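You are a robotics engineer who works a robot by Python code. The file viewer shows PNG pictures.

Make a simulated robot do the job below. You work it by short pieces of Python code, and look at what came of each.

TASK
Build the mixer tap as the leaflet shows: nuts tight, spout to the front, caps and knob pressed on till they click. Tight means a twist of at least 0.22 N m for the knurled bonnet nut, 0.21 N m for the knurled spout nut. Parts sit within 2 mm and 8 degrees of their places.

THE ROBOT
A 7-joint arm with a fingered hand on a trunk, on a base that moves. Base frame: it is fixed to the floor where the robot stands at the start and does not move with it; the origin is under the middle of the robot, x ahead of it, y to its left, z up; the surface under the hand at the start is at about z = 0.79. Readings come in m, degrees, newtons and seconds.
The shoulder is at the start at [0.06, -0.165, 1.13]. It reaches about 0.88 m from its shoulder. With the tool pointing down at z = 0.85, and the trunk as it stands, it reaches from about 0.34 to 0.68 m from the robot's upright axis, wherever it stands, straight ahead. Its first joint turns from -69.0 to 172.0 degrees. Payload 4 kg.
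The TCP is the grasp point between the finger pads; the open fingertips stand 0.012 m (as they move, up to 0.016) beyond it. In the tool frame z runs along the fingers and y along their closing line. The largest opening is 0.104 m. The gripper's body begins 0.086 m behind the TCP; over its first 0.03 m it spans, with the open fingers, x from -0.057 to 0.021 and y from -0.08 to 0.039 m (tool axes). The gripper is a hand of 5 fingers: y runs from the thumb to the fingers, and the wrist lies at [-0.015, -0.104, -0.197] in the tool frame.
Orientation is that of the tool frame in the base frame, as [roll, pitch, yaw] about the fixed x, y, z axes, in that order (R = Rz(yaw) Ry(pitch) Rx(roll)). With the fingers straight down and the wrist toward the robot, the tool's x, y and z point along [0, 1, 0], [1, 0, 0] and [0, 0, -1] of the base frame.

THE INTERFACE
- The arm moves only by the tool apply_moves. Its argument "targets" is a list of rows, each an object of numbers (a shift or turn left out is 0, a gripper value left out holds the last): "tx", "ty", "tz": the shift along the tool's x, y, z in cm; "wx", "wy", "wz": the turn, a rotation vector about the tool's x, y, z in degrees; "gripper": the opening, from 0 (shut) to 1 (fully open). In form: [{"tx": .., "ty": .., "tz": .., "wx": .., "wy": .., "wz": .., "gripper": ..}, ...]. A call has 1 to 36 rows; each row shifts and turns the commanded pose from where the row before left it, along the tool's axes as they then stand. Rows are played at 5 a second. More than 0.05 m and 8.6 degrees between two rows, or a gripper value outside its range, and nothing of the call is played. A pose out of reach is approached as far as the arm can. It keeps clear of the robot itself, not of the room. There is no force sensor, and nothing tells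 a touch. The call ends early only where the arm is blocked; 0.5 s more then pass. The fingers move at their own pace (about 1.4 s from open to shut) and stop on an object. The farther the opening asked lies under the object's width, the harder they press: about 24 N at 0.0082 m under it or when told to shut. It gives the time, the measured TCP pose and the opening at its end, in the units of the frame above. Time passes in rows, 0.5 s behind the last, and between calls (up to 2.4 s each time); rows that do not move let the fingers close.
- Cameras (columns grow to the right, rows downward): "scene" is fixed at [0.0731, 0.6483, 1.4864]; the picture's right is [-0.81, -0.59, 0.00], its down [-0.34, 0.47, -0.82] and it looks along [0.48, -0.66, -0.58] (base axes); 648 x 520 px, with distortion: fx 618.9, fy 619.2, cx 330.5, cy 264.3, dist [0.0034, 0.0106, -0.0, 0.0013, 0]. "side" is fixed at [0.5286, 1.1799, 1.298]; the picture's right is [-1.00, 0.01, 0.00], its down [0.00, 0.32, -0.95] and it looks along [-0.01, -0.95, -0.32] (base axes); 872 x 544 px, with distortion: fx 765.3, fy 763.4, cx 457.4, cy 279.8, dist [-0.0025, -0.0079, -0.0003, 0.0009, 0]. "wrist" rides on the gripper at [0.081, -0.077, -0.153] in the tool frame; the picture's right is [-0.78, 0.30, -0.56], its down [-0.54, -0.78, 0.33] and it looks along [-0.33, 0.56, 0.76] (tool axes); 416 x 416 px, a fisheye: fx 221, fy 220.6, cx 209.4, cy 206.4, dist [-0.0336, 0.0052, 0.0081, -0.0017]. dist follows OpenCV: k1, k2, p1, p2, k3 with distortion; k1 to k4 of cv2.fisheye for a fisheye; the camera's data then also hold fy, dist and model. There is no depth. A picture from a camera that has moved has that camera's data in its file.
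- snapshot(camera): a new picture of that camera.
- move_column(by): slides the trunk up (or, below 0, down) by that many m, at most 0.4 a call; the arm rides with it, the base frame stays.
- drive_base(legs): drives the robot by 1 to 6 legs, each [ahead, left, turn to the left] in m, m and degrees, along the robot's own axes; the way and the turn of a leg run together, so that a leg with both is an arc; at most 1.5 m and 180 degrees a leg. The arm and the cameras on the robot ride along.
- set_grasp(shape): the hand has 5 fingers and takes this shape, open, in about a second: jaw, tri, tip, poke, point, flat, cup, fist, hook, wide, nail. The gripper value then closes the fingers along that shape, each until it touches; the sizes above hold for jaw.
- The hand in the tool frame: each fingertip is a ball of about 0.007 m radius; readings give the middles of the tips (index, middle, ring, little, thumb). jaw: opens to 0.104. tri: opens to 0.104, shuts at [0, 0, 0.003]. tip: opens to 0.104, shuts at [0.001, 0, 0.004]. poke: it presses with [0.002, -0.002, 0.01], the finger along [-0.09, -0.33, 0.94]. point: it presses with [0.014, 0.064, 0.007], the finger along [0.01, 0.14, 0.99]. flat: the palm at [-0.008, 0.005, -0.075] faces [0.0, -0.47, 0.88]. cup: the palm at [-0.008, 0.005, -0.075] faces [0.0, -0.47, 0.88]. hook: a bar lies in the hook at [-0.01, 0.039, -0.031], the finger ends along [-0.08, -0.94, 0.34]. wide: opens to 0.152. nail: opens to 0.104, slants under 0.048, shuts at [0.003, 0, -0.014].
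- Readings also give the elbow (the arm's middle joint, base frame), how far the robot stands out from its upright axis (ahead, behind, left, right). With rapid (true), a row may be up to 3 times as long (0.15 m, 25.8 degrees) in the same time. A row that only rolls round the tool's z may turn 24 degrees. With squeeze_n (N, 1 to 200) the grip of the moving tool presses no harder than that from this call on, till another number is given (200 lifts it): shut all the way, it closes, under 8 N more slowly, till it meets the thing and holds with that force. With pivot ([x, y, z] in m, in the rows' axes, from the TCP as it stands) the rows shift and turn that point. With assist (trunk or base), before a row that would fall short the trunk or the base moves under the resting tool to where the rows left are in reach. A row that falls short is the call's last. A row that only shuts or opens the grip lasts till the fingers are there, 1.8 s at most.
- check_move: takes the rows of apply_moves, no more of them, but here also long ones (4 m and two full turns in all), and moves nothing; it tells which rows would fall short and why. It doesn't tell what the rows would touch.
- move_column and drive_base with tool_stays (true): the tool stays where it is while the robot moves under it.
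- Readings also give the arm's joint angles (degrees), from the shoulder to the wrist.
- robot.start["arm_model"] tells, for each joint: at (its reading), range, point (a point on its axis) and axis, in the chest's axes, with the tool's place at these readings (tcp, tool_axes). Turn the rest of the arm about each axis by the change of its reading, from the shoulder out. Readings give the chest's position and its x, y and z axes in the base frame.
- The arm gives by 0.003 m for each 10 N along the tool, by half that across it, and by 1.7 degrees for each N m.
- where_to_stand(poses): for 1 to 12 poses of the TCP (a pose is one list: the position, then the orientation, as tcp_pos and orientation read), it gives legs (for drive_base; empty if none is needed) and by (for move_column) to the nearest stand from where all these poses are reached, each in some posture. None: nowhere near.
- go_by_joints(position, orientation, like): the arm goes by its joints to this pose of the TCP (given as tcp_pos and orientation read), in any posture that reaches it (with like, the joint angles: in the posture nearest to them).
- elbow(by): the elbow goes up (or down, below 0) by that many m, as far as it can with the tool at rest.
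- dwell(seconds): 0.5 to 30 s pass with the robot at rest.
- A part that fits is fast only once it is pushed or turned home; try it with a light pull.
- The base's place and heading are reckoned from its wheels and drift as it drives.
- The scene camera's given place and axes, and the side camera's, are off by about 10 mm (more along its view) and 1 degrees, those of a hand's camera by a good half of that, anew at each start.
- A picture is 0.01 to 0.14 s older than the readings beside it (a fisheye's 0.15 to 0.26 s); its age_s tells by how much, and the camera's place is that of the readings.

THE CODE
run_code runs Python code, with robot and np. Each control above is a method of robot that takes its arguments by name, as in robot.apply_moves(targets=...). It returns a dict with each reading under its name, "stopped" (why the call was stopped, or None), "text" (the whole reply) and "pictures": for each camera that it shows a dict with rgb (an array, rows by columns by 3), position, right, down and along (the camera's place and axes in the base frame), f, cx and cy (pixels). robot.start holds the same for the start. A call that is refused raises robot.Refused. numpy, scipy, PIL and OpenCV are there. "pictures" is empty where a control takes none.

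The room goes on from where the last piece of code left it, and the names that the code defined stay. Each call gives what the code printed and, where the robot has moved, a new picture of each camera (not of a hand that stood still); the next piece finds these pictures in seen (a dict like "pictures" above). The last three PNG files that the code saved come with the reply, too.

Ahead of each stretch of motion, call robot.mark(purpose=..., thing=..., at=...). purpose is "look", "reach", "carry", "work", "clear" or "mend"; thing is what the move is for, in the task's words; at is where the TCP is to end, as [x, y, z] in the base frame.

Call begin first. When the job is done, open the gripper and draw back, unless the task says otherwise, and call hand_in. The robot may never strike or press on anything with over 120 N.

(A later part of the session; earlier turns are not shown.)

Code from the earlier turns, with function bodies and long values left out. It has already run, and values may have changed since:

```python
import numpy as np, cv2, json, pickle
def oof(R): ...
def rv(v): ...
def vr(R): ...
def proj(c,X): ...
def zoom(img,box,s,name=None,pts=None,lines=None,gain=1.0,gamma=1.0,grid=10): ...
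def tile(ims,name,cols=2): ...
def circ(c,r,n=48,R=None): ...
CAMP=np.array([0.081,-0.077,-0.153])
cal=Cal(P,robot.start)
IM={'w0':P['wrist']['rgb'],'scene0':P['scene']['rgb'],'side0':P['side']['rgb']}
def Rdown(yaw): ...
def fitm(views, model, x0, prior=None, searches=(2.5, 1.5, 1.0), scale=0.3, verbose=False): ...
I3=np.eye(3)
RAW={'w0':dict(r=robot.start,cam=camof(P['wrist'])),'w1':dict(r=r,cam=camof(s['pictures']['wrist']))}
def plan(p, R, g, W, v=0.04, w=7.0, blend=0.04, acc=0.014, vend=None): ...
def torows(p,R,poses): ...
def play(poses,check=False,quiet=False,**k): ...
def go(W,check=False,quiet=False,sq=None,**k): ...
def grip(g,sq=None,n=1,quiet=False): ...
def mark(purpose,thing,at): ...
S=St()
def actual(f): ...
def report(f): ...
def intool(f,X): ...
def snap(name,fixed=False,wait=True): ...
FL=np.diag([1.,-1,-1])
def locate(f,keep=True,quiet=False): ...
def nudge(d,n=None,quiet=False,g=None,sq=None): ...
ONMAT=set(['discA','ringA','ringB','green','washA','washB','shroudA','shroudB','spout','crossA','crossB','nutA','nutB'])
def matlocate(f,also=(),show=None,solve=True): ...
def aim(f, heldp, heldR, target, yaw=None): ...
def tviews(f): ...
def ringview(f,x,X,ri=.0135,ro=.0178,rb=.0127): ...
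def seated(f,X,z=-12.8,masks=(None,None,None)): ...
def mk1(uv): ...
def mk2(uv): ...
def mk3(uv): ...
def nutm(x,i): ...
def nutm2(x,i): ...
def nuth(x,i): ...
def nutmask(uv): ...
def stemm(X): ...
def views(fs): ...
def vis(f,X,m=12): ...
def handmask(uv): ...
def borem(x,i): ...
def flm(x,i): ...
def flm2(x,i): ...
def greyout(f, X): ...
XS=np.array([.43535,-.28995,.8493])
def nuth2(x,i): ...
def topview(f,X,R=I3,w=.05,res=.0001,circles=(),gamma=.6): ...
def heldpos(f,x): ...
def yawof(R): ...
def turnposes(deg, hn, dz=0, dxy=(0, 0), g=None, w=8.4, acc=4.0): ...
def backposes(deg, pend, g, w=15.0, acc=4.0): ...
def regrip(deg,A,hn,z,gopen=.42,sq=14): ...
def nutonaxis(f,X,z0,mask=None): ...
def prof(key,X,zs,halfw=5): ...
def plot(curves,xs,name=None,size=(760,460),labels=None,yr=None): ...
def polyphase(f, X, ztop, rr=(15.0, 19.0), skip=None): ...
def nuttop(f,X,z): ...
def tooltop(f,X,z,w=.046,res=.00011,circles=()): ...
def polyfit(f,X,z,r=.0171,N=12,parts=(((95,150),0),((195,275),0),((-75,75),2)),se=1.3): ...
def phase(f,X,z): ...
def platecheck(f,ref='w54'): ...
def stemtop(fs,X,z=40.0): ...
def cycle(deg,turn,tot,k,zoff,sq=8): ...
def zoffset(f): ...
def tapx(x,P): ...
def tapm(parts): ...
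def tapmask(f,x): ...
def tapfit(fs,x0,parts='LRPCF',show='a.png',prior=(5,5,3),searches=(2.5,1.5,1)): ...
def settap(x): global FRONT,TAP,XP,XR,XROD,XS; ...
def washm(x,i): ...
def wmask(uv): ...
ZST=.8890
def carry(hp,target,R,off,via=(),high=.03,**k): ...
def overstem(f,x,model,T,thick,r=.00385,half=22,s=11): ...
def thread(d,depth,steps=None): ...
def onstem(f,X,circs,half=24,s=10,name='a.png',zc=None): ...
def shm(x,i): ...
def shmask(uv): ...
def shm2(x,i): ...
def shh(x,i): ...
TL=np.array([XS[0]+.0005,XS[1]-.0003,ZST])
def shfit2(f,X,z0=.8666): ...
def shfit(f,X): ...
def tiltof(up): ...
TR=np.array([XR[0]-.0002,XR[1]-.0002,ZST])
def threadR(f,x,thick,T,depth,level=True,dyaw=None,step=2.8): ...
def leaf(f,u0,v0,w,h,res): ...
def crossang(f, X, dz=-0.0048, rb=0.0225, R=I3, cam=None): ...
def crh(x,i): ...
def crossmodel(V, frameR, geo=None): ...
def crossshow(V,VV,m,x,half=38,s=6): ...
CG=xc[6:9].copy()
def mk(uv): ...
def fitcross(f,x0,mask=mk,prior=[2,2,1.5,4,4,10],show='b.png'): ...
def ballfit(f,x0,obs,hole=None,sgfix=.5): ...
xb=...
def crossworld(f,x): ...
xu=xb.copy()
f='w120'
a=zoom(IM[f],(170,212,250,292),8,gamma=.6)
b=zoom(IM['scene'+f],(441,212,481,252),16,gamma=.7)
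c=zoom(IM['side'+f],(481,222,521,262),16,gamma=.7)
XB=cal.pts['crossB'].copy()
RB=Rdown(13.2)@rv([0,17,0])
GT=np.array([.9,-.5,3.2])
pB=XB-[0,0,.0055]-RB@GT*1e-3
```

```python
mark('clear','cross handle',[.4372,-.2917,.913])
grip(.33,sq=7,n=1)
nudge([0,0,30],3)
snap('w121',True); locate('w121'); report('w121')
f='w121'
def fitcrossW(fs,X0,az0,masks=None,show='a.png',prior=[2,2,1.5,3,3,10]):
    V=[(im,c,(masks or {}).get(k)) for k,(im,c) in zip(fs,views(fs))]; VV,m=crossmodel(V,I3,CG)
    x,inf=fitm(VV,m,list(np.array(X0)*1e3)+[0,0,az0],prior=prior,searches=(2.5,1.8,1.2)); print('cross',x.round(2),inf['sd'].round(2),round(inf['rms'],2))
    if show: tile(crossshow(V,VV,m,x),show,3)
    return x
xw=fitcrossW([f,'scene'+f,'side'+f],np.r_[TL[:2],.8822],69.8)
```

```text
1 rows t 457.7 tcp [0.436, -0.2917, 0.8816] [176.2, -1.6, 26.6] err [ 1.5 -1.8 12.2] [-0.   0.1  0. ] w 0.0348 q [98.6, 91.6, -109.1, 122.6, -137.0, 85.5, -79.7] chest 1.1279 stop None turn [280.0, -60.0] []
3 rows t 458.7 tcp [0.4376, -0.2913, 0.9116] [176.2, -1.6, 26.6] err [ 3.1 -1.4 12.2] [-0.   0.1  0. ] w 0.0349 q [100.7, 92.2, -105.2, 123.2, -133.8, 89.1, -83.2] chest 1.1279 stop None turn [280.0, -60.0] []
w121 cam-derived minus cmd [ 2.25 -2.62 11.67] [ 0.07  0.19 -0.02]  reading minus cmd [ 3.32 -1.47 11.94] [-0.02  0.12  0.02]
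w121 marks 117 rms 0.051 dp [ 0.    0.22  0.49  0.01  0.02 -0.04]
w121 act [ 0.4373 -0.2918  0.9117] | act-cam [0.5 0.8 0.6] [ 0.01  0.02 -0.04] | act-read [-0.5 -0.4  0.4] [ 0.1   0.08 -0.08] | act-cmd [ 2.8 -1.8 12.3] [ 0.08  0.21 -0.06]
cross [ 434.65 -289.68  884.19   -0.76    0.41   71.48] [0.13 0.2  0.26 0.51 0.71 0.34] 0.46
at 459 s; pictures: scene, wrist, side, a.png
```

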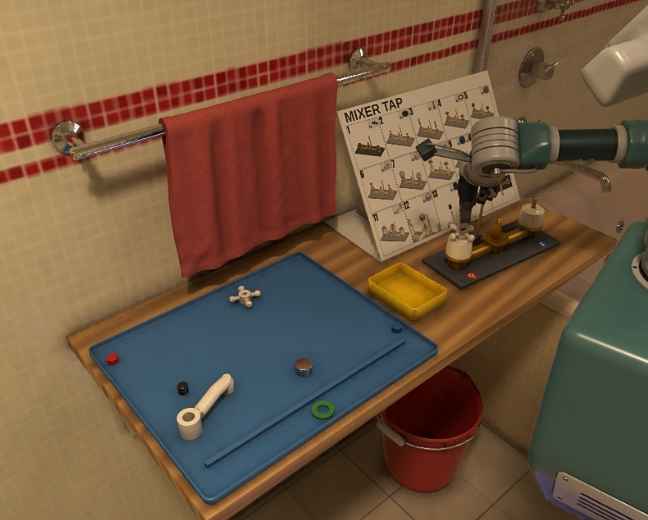

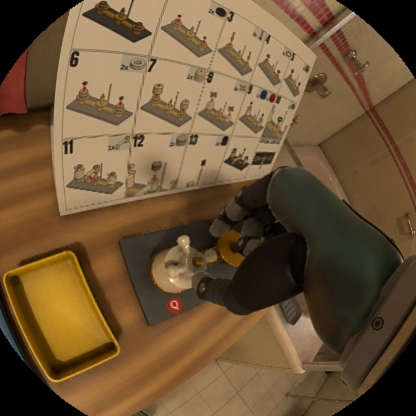

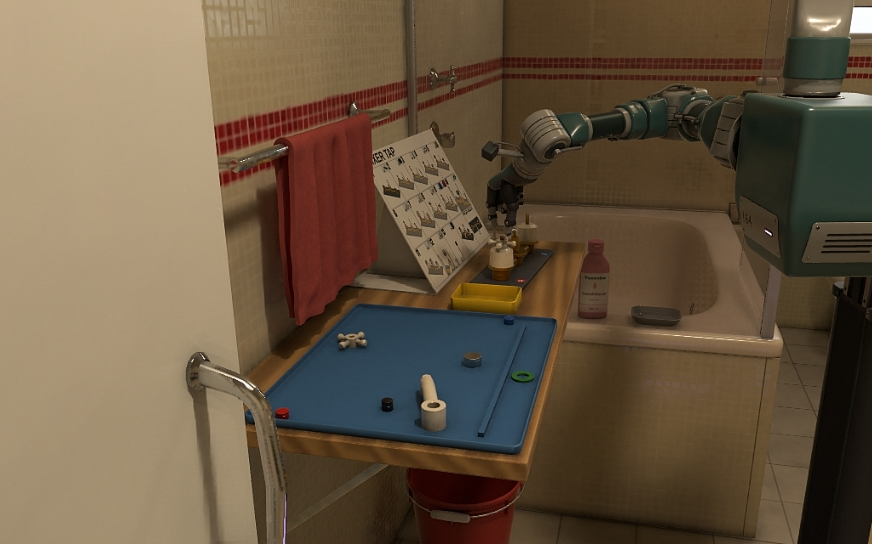

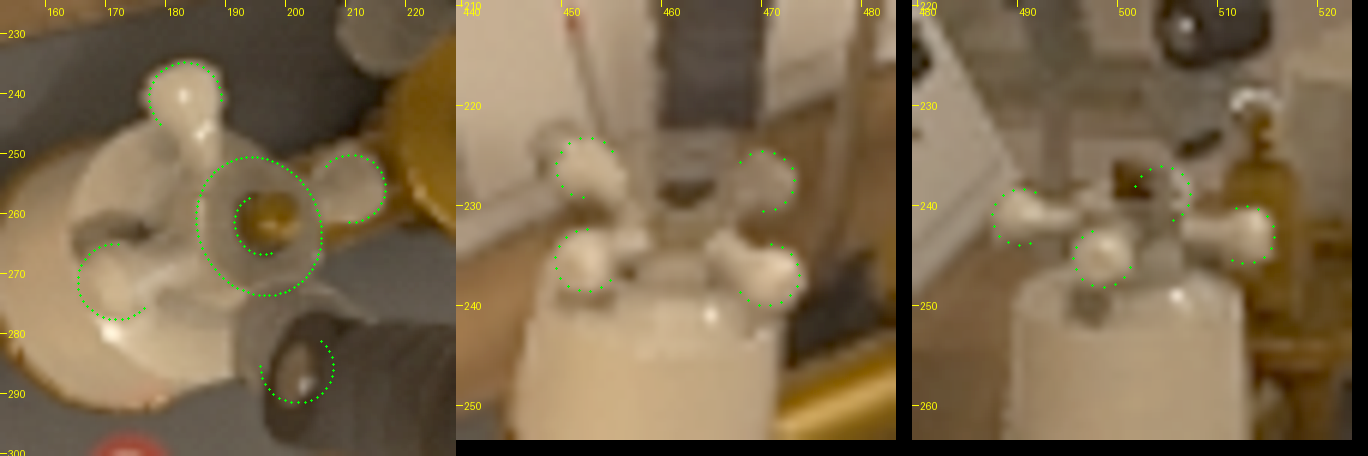

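```python
ims=[]
def avgpic(cam,n=8): return np.mean([robot.snapshot(camera=cam)['pictures'][cam]['rgb'].astype(float) for i in range(n)],0).round().astype(np.uint8)
IM['sceneA121']=avgpic('scene'); IM['sideA121']=avgpic('side')
for k,box in (('scene',(444,218,478,252)),('side',(484,228,518,262))):
    c=cal.cam(k); 
    L=[proj(c,circ(np.r_[XS[:2],.8668],.0085,30)),proj(c,circ(np.r_[XS[:2],.8822],.0109,30)),proj(c,circ(np.r_[TL[:2],.889],.0039,12))]
    ims+=[zoom(IM[k+'A121'],box,16,gamma=.8),zoom(IM[k+'A121'],box,16,gamma=.8,lines=L),zoom(IM[k+'w117'],box,16,gamma=.8,lines=L)]
for k in ('scene','side'):
    c=cal.cam(k); u=np.round(proj(c,XB)); box=(u[0]-17,u[1]-13,u[0]+17,u[1]+21)
    L=[proj(c,circ(np.r_[XB[:2],.7941],.0085,30)),proj(c,circ(np.r_[XB[:2],.8095],.0109,30))]
    ims+=[zoom(IM[k+'A121'],box,16,gamma=.8,lines=L)]
tile(ims,'a.png',3)
```

```text
at 459 s; pictures: a.png
```

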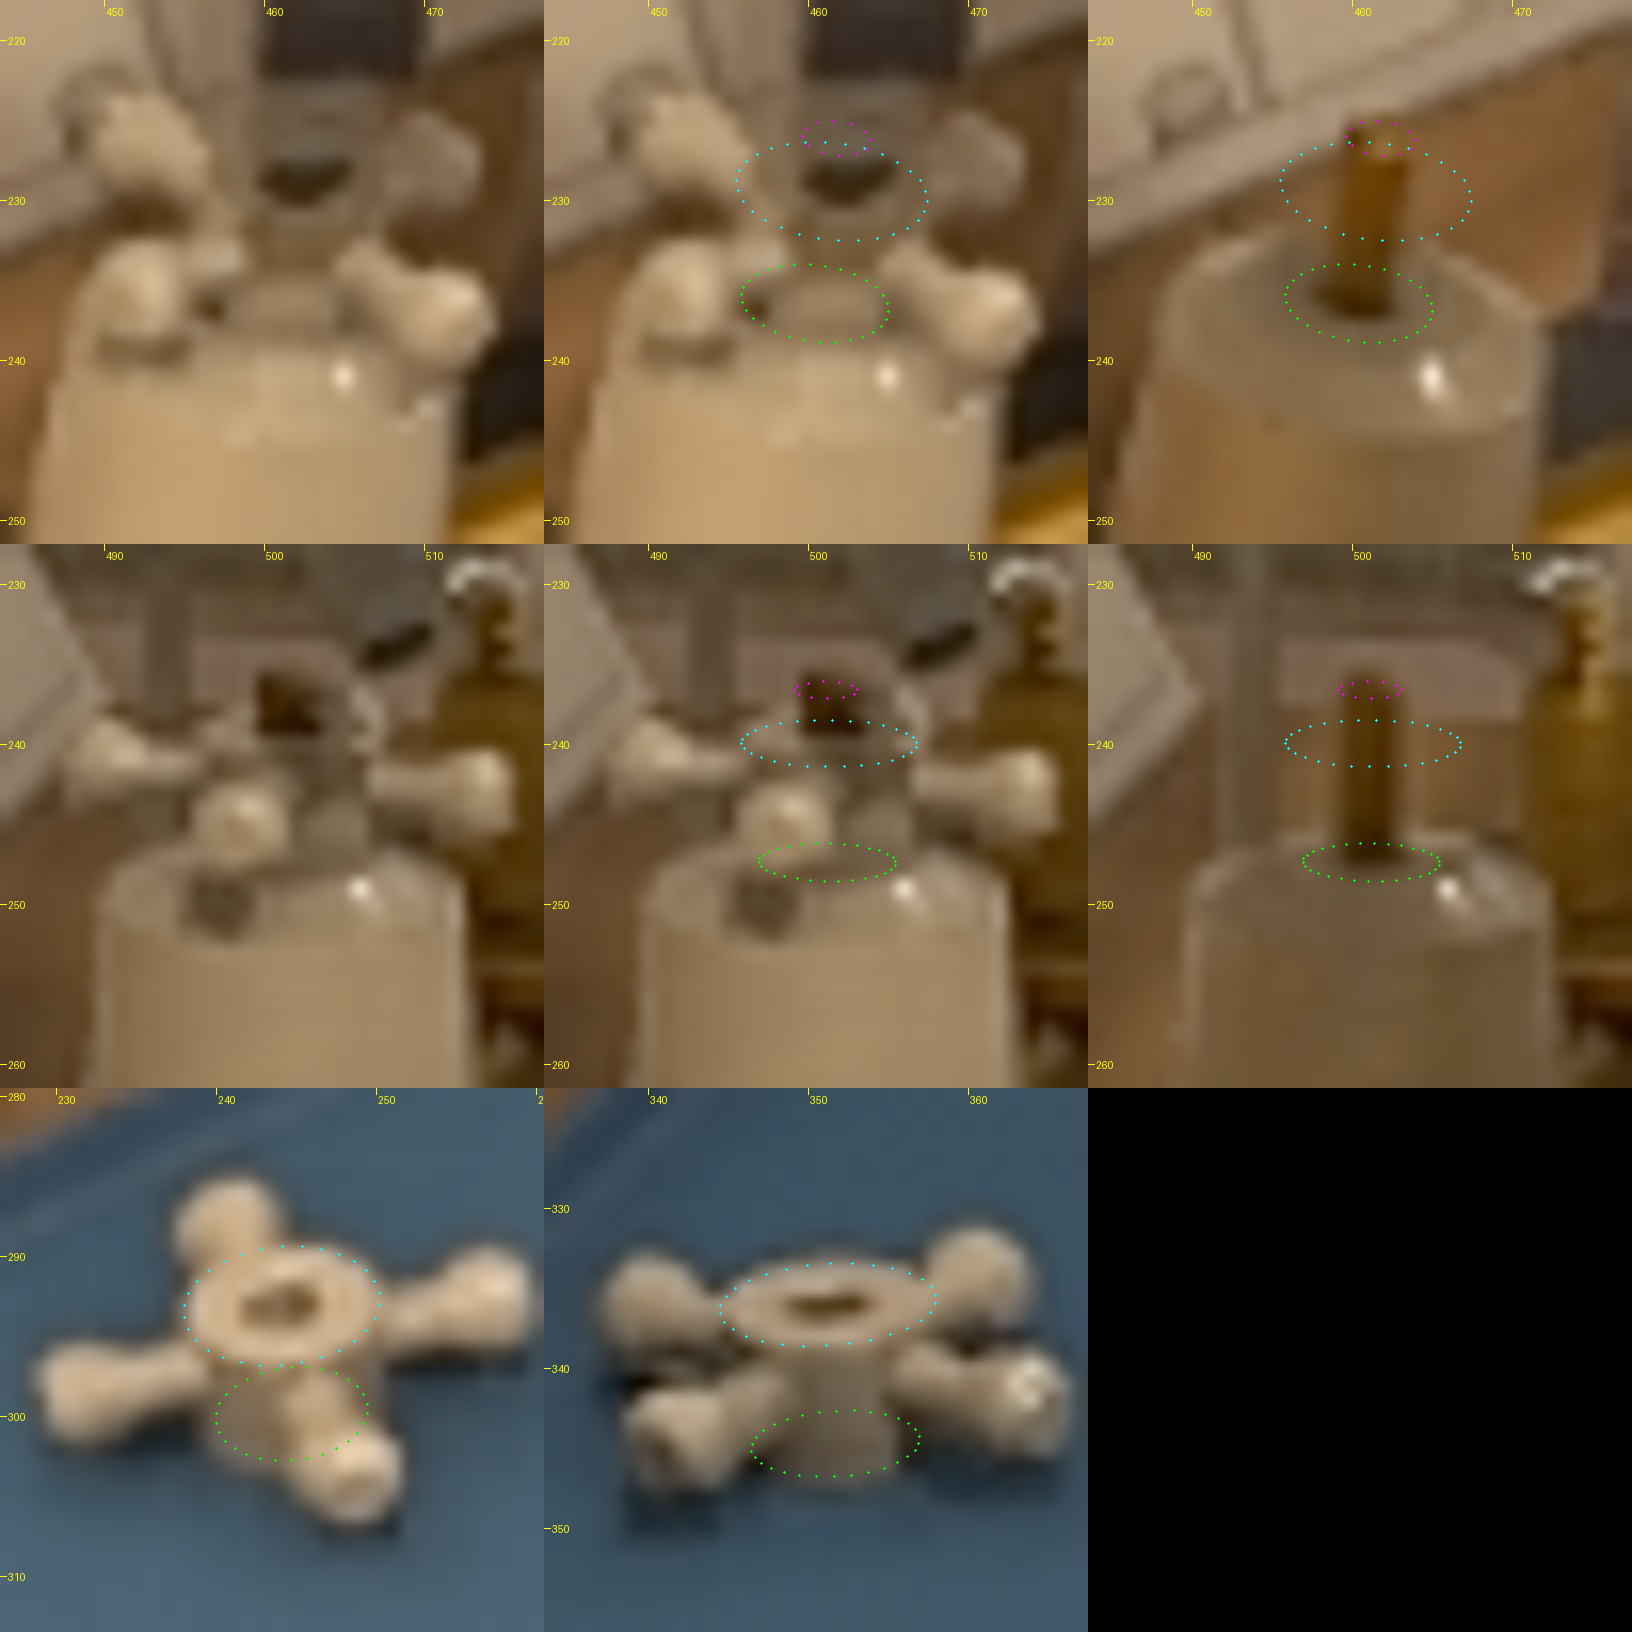

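```python
OFFM=np.array([2.8,-2.3,12.7])*1e-3
ph=pB+[0,0,.019]-OFFM
mark('reach','cross handle',pB)
p0=S.p.copy()
W=[(np.array([.47,-.2,.915]),None,.34),(np.array([.62,-.02,.875]),Rdown(15)@rv([0,15,0]),.34),(ph+[-.008,-.002,.02],RB,.34),(ph,RB,.34)]
c=robot.check_move(targets=torows(S.p,S.R,plan(S.p,S.R,S.g,W)))
print(c['text'])
if 'every row' in c['text']:
    go(W)
    snap('w122',True); f='w122'; ONMAT.discard('crossA'); matlocate(f,also=('crossB',),solve=False)
    xw=fitcrossW([f,'scene'+f,'side'+f],XB,58.2)
```

```text
every row is in reach
fingertips at the last pose, as now bent (base frame): [[0.704, 0.002, 0.822], [0.674, 0.024, 0.868], [0.656, 0.023, 0.872], [0.644, 0.021, 0.874], [0.692, 0.049, 0.823]]
15 rows t 462.6 tcp [0.6966, 0.0257, 0.8249] [179.9, -17.0, 13.4] err [ 2.8 -1.4 12. ] [-0.1 -0.   0.2] w 0.0354 q [84.3, 23.8, -101.5, 75.0, -129.9, 89.6, -40.4] chest 1.1292 stop None turn [80.0, -150.0] []
w122 cam-derived minus cmd [ 3.32 -2.81 12.46] [-0.03 -0.09  0.14]  reading minus cmd [ 2.68 -1.93 11.76] [-0.09 -0.02  0.17]
w122 {'crossB': ([-0.2, 1.8], [2.84], np.float64(0.36))}
w122 too few marks 0
w122 act [0.697  0.0231 0.8254] | act-cam [-0.1 -1.2  0. ] [-0.01 -0.   -0.  ] | act-read [ 0.5 -2.1  0.7] [ 0.06 -0.07 -0.03] | act-cmd [ 3.2 -4.  12.5] [-0.04 -0.09  0.14]
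cross [698.4   24.03 809.48  -1.03  -0.28  58.58] [0.09 0.14 0.23 0.55 0.57 0.27] 0.37
at 463 s; pictures: scene, wrist, side, a.png
```

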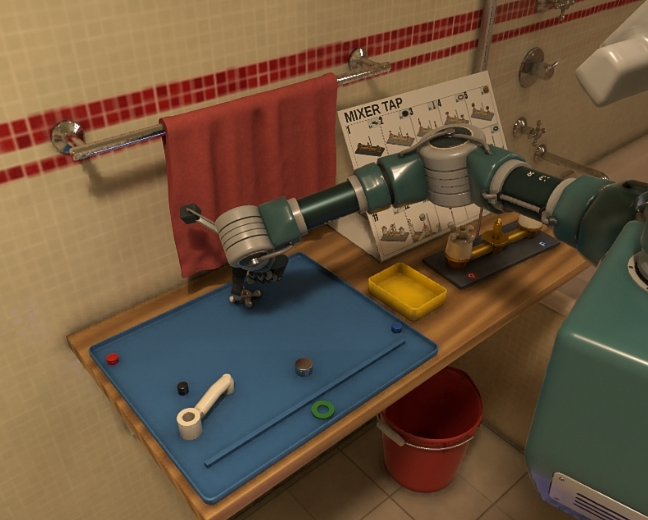

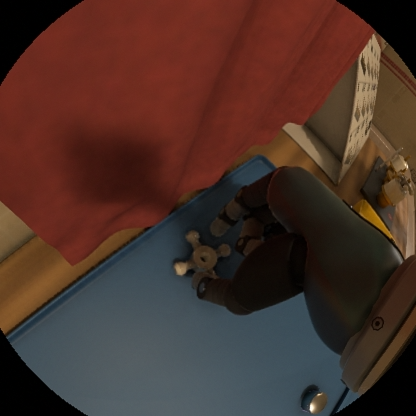

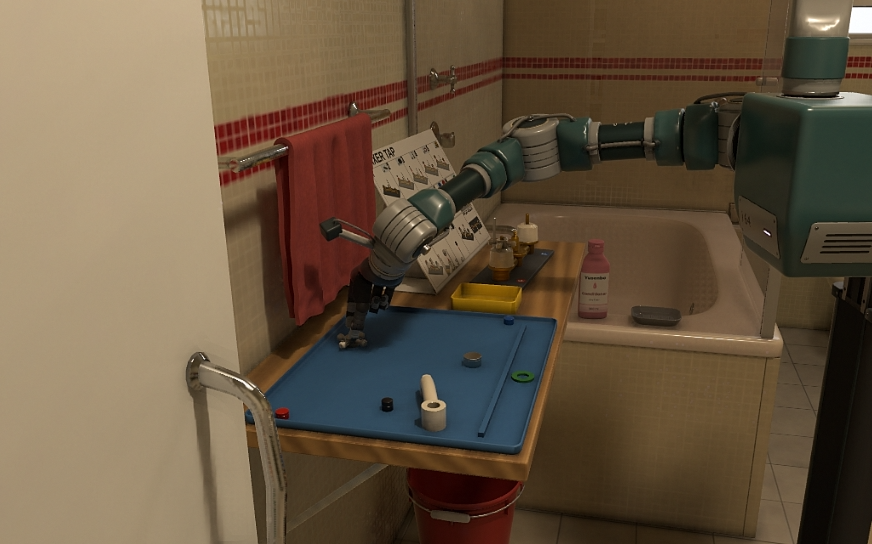

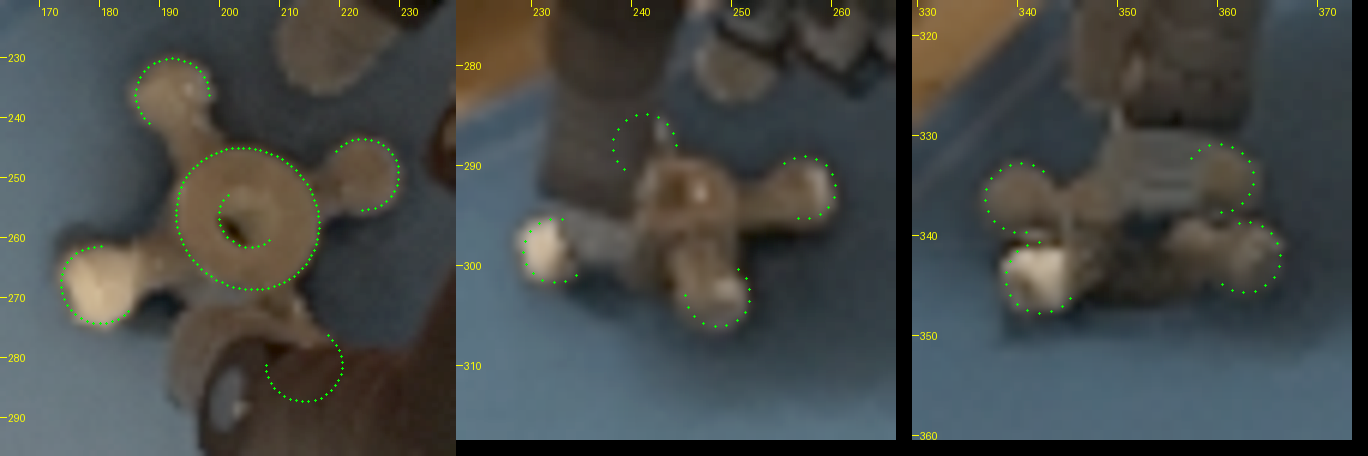

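```python
pa,Ra=actual(f); Xb=xw[:3]*1e-3
d=(Xb-[0,0,.0055]-Ra@(GT*1e-3)-pa)*1e3; print(d)
cal.obs=[o for o in cal.obs if o[0]!='w122']; cal.dp['w122']=np.zeros(6)
p=S.p.copy()
play([(p+np.r_[d[:2]*.8,d[2]*.3]*1e-3,S.R,S.g),(p+np.r_[d[:2],d[2]*.7]*1e-3,S.R,S.g),(p+np.r_[d[:2],d[2]*.93]*1e-3,S.R,S.g),(p+d*1e-3,S.R,S.g)])
grip(0,sq=7,n=3)
snap('w123',True); f='w123'; print(RAW[f]['r']['fingertips'])
pa,Ra=actual(f); Rt=Ra.T; 
t0=vr(Rt@FL.T); 
# handle frame in the tool: upright in the world
Rh=Rt@rv([0,0,58.5]); ax=Rh[:,2]; tx=np.degrees(np.arcsin(ax[1])); ty=np.degrees(np.arcsin(-ax[0])); Rq=rv([tx,ty,0])@FL; print(Rq[:,2],ax); azh=np.degrees(np.arctan2((Rq.T@Rh)[1,0],(Rq.T@Rh)[0,0]))
x0=np.r_[intool(f,XB)*1e3,tx,ty,azh]; print(x0)
xB=fitcross(f,x0)
```

```text
[ -0.2712   0.0234 -18.6394]
4 rows t 464.2 tcp [0.6974, 0.0239, 0.807] [179.9, -17.0, 13.4] err [ 3.9 -3.2 12.7] [-0.1 -0.   0.2] w 0.0354 q [82.7, 23.1, -102.2, 73.4, -130.8, 87.9, -39.8] chest 1.1292 stop None turn [80.0, -150.0] []
3 rows t 466.1 tcp [0.6974, 0.0238, 0.8071] [179.9, -17.0, 13.4] err [ 3.9 -3.3 12.8] [-0.1 -0.   0.2] w 0.0193 q [82.7, 23.1, -102.2, 73.4, -130.8, 88.0, -39.8] chest 1.1292 stop None turn [80.0, -150.0] []
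w123 cam-derived minus cmd [ 4.36 -3.04 12.29] [-0.03 -0.13  0.17]  reading minus cmd [ 3.85 -3.35 12.8 ] [-0.09 -0.02  0.17]
[[0.0013, 0.0156, 0.0045], [-0.0088, -0.0033, -0.0583], [-0.0259, -0.0063, -0.064], [-0.037, -0.0067, -0.0701], [0.0005, -0.0164, 0.0031]]
[ 0.2944  0.001  -0.9557] [ 0.2944  0.001  -0.9557]
[  1.6831  -1.5798  -2.0968   0.0572 -17.1242  45.1177]
cross [  2.65  -2.45  -5.21  -2.85 -17.01  42.87] [0.37 0.33 0.71 0.86 0.68 0.36] 0.31 [(0, 0, 22, -0.2), (2, 0, 26, 0.3), (3, 0, 27, 0.15), (4, 0, 10, 0.08), (4, 1, 61, 0.02)]
at 467 s; pictures: scene, wrist, side, b.png
```

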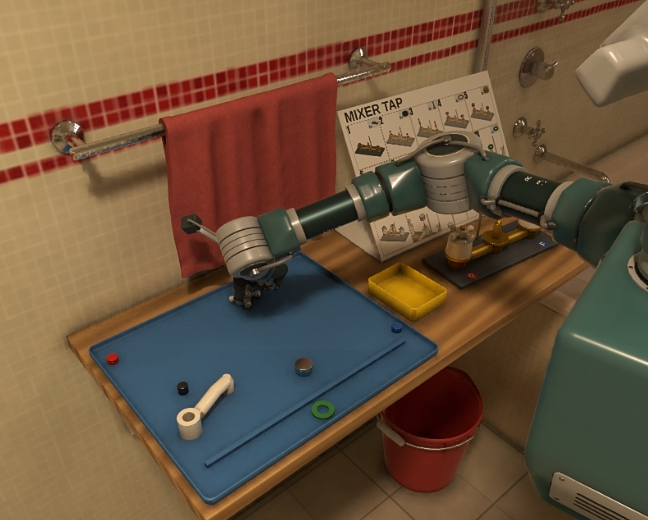

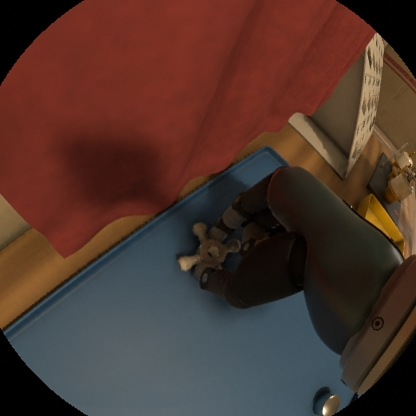

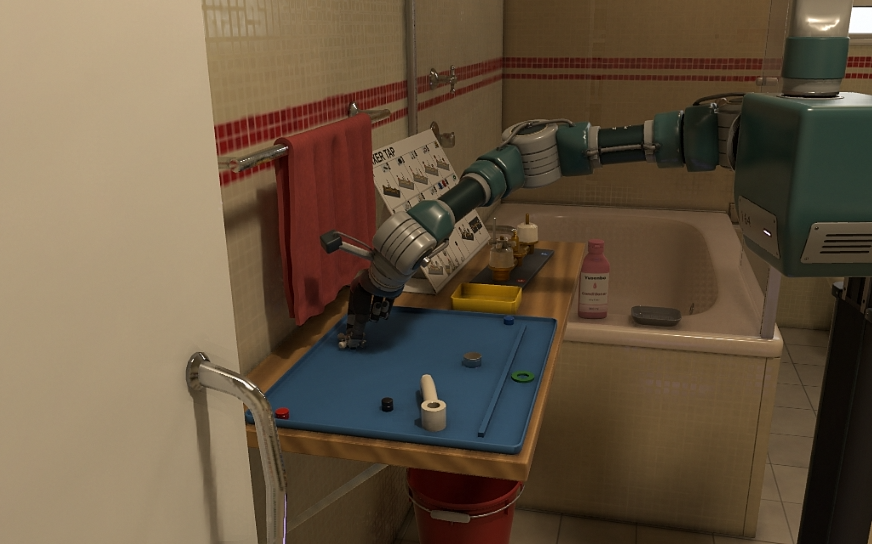

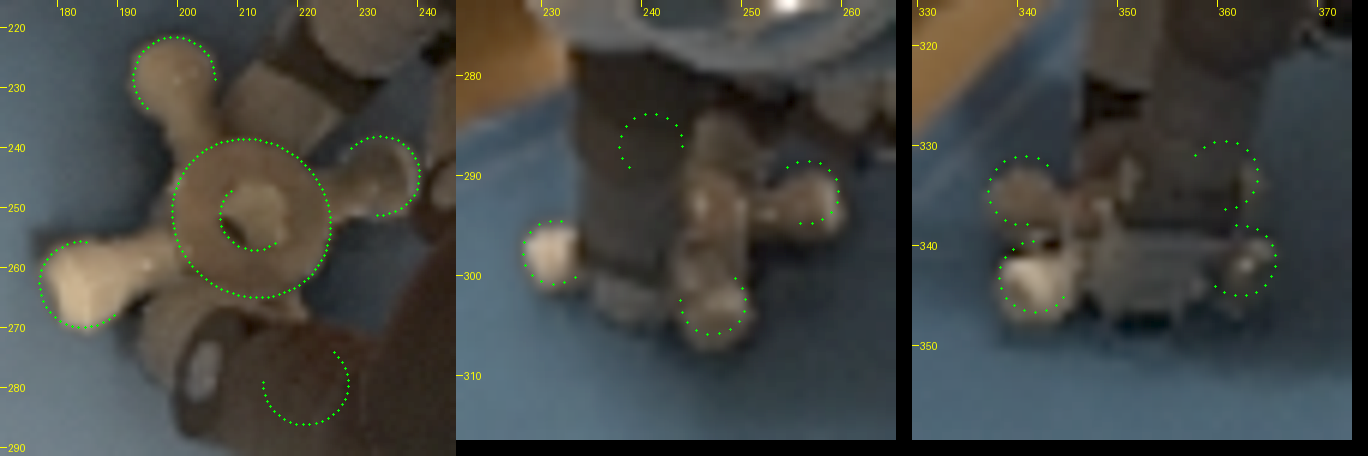

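```python
ONMAT.discard('crossB')
hp=np.array([1.6,-1.2,-1.0])-np.array([.294,0,-.956])*15.7
Rn=Rdown(26.0)@rv([0,17,0]); OFFR=np.array([1.6,-2.2,12.8])*1e-3
tgt=np.r_[TR[:2],ZST+.005]; p0=S.p.copy()
W=carry(hp,tgt,Rn,OFFR,via=[(p0+[-.004,0,.025],),(np.array([.58,-.06,.89]),Rdown(16)@rv([0,17,0])),(np.array([.40,-.33,.935]),Rdown(24)@rv([0,17,0]))],high=.03)
c=robot.check_move(targets=torows(S.p,S.R,plan(S.p,S.R,S.g,W))); print(c['text'])
if 'every row' in c['text']:
    mark('carry','cross handle',W[-1][0]+OFFR)
    go(W)
    snap('w124',True); f='w124'; locate(f); report(f)
    V=tviews(f); u1=np.round(proj(V[1][1],[0,0,.004])); u2=np.round(proj(V[2][1],[0,0,.004]))
    a=zoom(IM[f],(170,212,250,292),10,gamma=.6); b=zoom(IM['scene'+f],(u1[0]-20,u1[1]-20,u1[0]+20,u1[1]+20),20,gamma=.7); c=zoom(IM['side'+f],(u2[0]-20,u2[1]-20,u2[0]+20,u2[1]+20),20,gamma=.7)
    tile([a,zoom(IM['w123'],(170,212,250,292),10,gamma=.6),b,c],'a.png',2)
```

```text
every row is in reach
fingertips at the last pose, as now bent (base frame): [[0.374, -0.492, 0.905], [0.341, -0.487, 0.961], [0.325, -0.492, 0.962], [0.312, -0.497, 0.964], [0.359, -0.463, 0.905]]
21 rows t 471.1 tcp [0.3645, -0.4791, 0.9073] [179.6, -17.1, 25.9] err [ 0.6 -1.8 11.8] [-0.3 -0.3 -0.2] w 0.0193 q [101.2, 115.8, -101.8, 101.3, -118.0, 54.7, -116.7] chest 1.1274 stop None turn [160.0, -30.0] []
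w124 cam-derived minus cmd [ 1.04 -2.46 12.5 ] [-0.25 -0.22 -0.12]  reading minus cmd [ 0.71 -1.71 12.12] [-0.3  -0.26 -0.22]
w124 marks 89 rms 0.067 dp [-0.26  0.32 -0.05  0.05  0.01  0.02]
w124 act [ 0.3645 -0.4791  0.9077] | act-cam [-0.4  0.7 -0.2] [0.05 0.01 0.02] | act-read [-0.1 -0.1  0.1] [0.1  0.05 0.11] | act-cmd [ 0.6 -1.8 12.3] [-0.2  -0.21 -0.11]
at 472 s; pictures: scene, wrist, side, a.png
```

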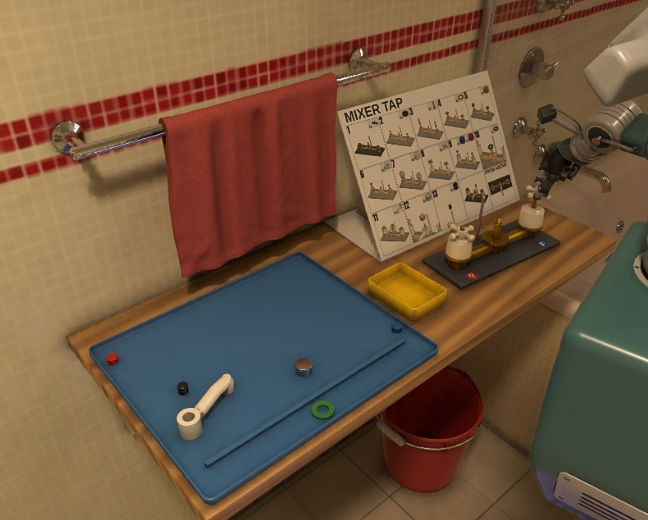

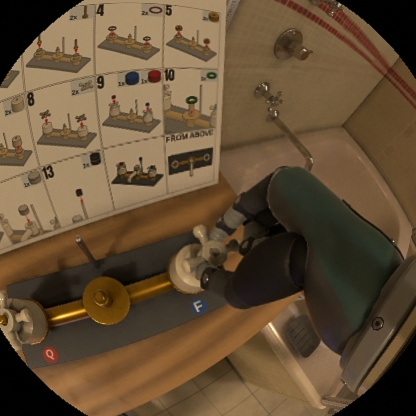

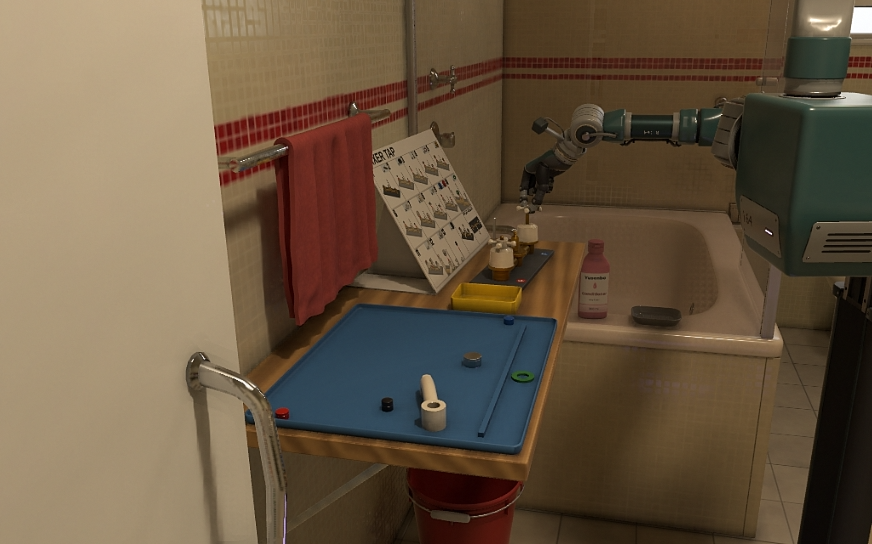

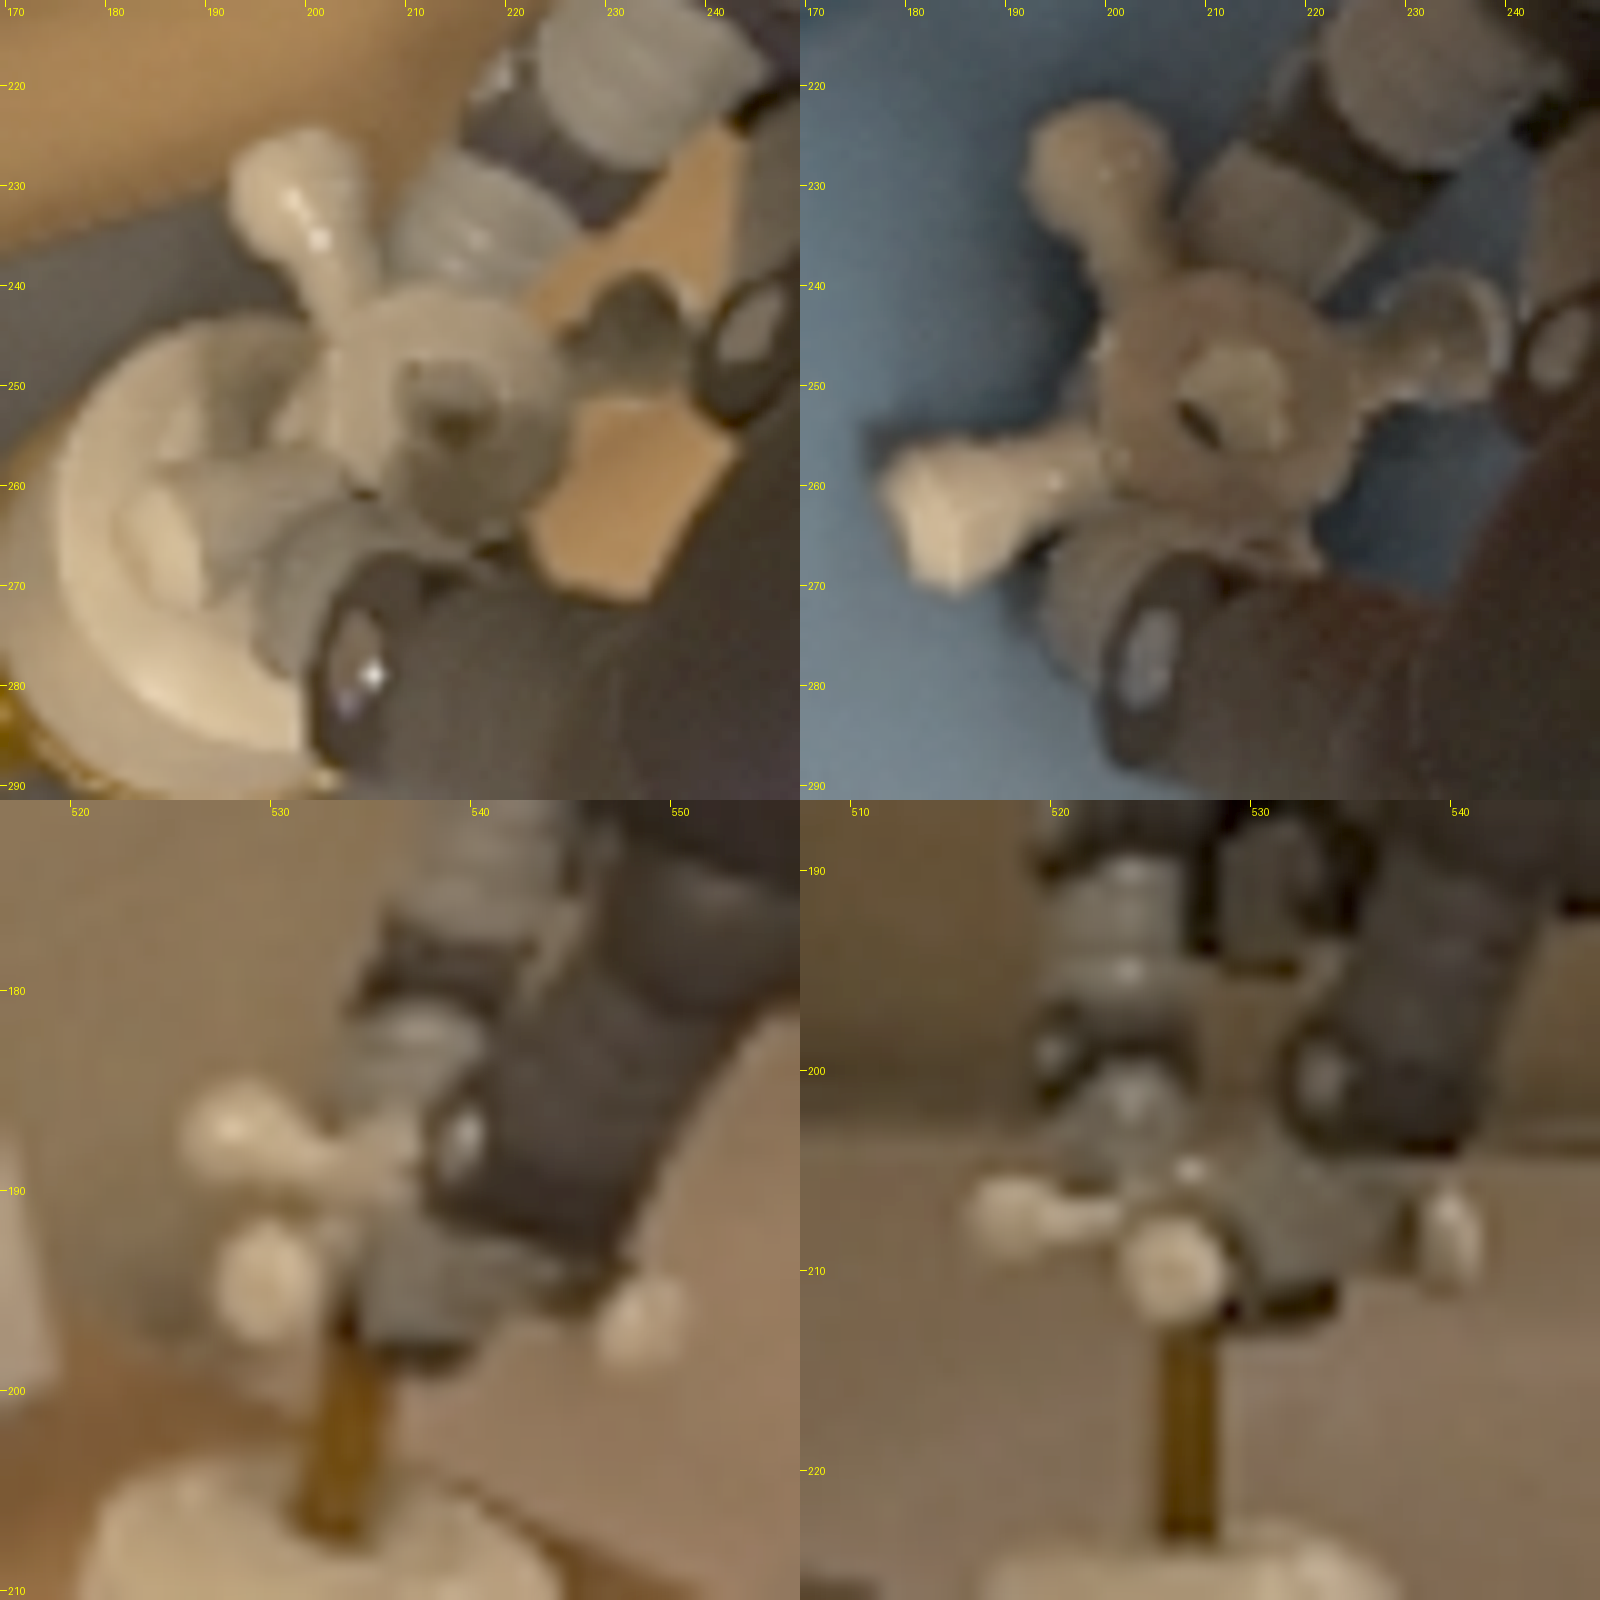

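```python
x0=np.array([1,-1.2,-1,0,-12,44.])
xb=ballfit(f,x0,[(0,(199.4,231.0),.3),(0,(233.0,245.0),.6),(0,(187.5,264.8),.6),(1,(528.8,187.2),.35),(1,(529.8,194.7),.3),(1,(548.3,196.4),.5),(2,(518.2,207.2),.35),(2,(526,209.9),.3),(2,(539.0,208.3),.6)],hole=((214.2,252.3),.4))
xe=fitcross(f,xb,prior=[.5,.5,.5,1,1,1],show=None)
V=tviews(f); V3=[(v[0],v[1],None) for v in V]; VV3,m3=crossmodel(V3,FL,CG); ims=crossshow(V3,VV3,m3,xb)
for x in (xb,xe):
    c_,R_=crossworld(f,x); B=c_-R_[:,2]*.0157
    print('top',c_,'bottom',B,'axis',R_[:,2],'az',np.degrees(np.arctan2(R_[1,0],R_[0,0]))%90,'B-TR',(B-TR)*1e3)
for k,(im,c) in enumerate(views([f,'scene'+f,'side'+f])):
    L=[np.concatenate([proj(c,circ(np.r_[TR[:2],z],.0039,24)) for z in (.8668,.878,.889)]),proj(c,circ(B,.0045,24,R_))]
    u=np.round(proj(c,TR)); h=36 if k==0 else 18
    ims.append(zoom(im,(u[0]-h,u[1]-h,u[0]+h,u[1]+h),int(456/2/h),gamma=.65,lines=L))
tile(ims,'a.png',3)
```

```text
x [ -0.74  -0.52  -1.59   1.35 -16.66  45.28  -0.26   0.18  -0.1   -0.19] sd [0.47 0.46 0.8  0.98 1.24 0.64] res [ 0.1 -0.1  0.4  0.3 -0.4 -0.1 -0.4  0.1  1.7 -0.  -1.6 -0.4  0.2 -0.   0.2  0.1 -0.5  0.2 -0.4 -0.1 -0.5  0.4 -0.2 -0.4 -0.6  0.2 -0.2] [(0, np.int64(3)), (0, np.int64(2)), (0, np.int64(0)), (1, np.int64(3)), (1, np.int64(0)), (1, np.int64(1)), (2, np.int64(3)), (2, np.int64(0)), (2, np.int64(1))]
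cross [ -0.62  -0.19  -1.92   3.71 -16.67  45.12] [0.29 0.27 0.62 0.77 0.82 0.27] 0.49 [(0, 0, 27, 0.08), (2, 0, 22, -0.21), (3, 0, 26, 0.04), (4, 0, 16, -0.17), (4, 1, 51, -0.33)]
top [ 0.3632 -0.4791  0.909 ] bottom [ 0.3632 -0.4788  0.8933] axis [ 0.0013 -0.02    0.9998] az 71.36260933733041 B-TR [-2.845  -0.9014  4.3433]
top [ 0.3634 -0.4794  0.9094] bottom [ 0.3631 -0.4785  0.8937] axis [ 0.0194 -0.0564  0.9982] az 71.51470899694915 B-TR [-2.9749 -0.6138  4.7224]
at 472 s; pictures: a.png
```

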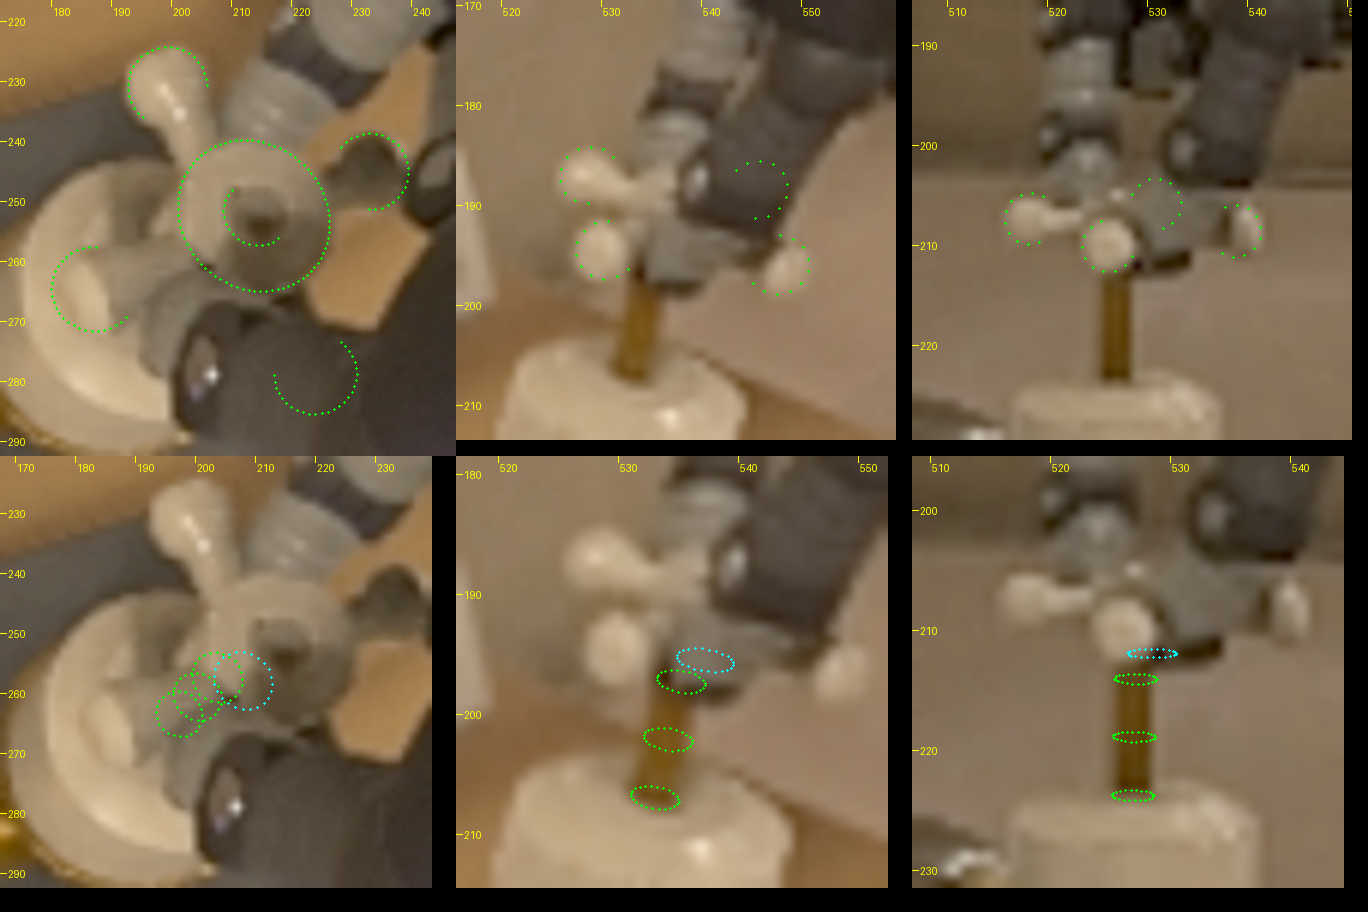

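```python
xu=(xb+xe)/2; xu[3]=2.0
def alignR(f,x,thick,T,dz,dyaw=None,level=True,n=2):
    Rh=rv([x[3],x[4],0])@FL; hp=x[:3]*1e-3-Rh[:,2]*thick; pa,Ra=actual(f); zb=(pa+Ra@hp)[2]
    p,R=aim(f,hp,Rh if level else Ra.T,np.r_[T[:2],zb-dz*1e-3],dyaw); print('shift',(p-S.p)*1e3,'turn',vr(R@S.R.T))
    p0,R0=S.p.copy(),S.R.copy()
    return play([(p0+(p-p0)*s,rv(vr(R@R0.T)*s)@R0,S.g) for s in ([.65,1] if n==2 else np.linspace(0,1,n+1)[1:])])
mark('carry','cross handle',[.367,-.478,.905])
alignR(f,xu,.0157,TR,2.3,69.84-71.4)
snap('w125',True); f='w125'; locate(f); report(f)
c_,R_=crossworld(f,xu); B=c_-R_[:,2]*.0157; print('axis',R_[:,2],'az',np.degrees(np.arctan2(R_[1,0],R_[0,0]))%90,'B-TR',(B-TR)*1e3)
V=tviews(f); V3=[(v[0],v[1],None) for v in V]; VV3,m3=crossmodel(V3,FL,CG); tile(crossshow(V3,VV3,m3,xu),'a.png',3)
```

```text
shift [ 2.7603  1.2799 -2.2898] turn [-1.7249 -0.3334 -1.5599]
2 rows t 472.3 tcp [0.3681, -0.4786, 0.9052] [178.3, -16.7, 25.0] err [ 1.5 -2.6 12. ] [ 0.1 -0.1  0.1] w 0.0193 q [101.0, 115.3, -102.5, 102.2, -121.4, 54.7, -112.9] chest 1.1273 stop None turn [320.0, -30.0] []
w125 cam-derived minus cmd [ 2.83 -2.51 12.38] [ 0.22 -0.06  0.15]  reading minus cmd [ 1.25 -2.49 12.01] [ 0.13 -0.1   0.17]
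w125 marks 90 rms 0.059 dp [-0.41 -0.28  0.05 -0.01  0.04  0.06]
w125 act [ 0.3683 -0.4788  0.9054] | act-cam [-1.2 -0.3 -0.1] [-0.01  0.04  0.06] | act-read [ 0.4 -0.3  0.2] [0.09 0.07 0.04] | act-cmd [ 1.6 -2.8 12.2] [ 0.22 -0.02  0.21]
axis [ 0.0032 -0.0073  1.    ] az 70.14008400673819 B-TR [ 0.9697 -0.9152  2.2138]
at 473 s; pictures: scene, wrist, side, a.png
```

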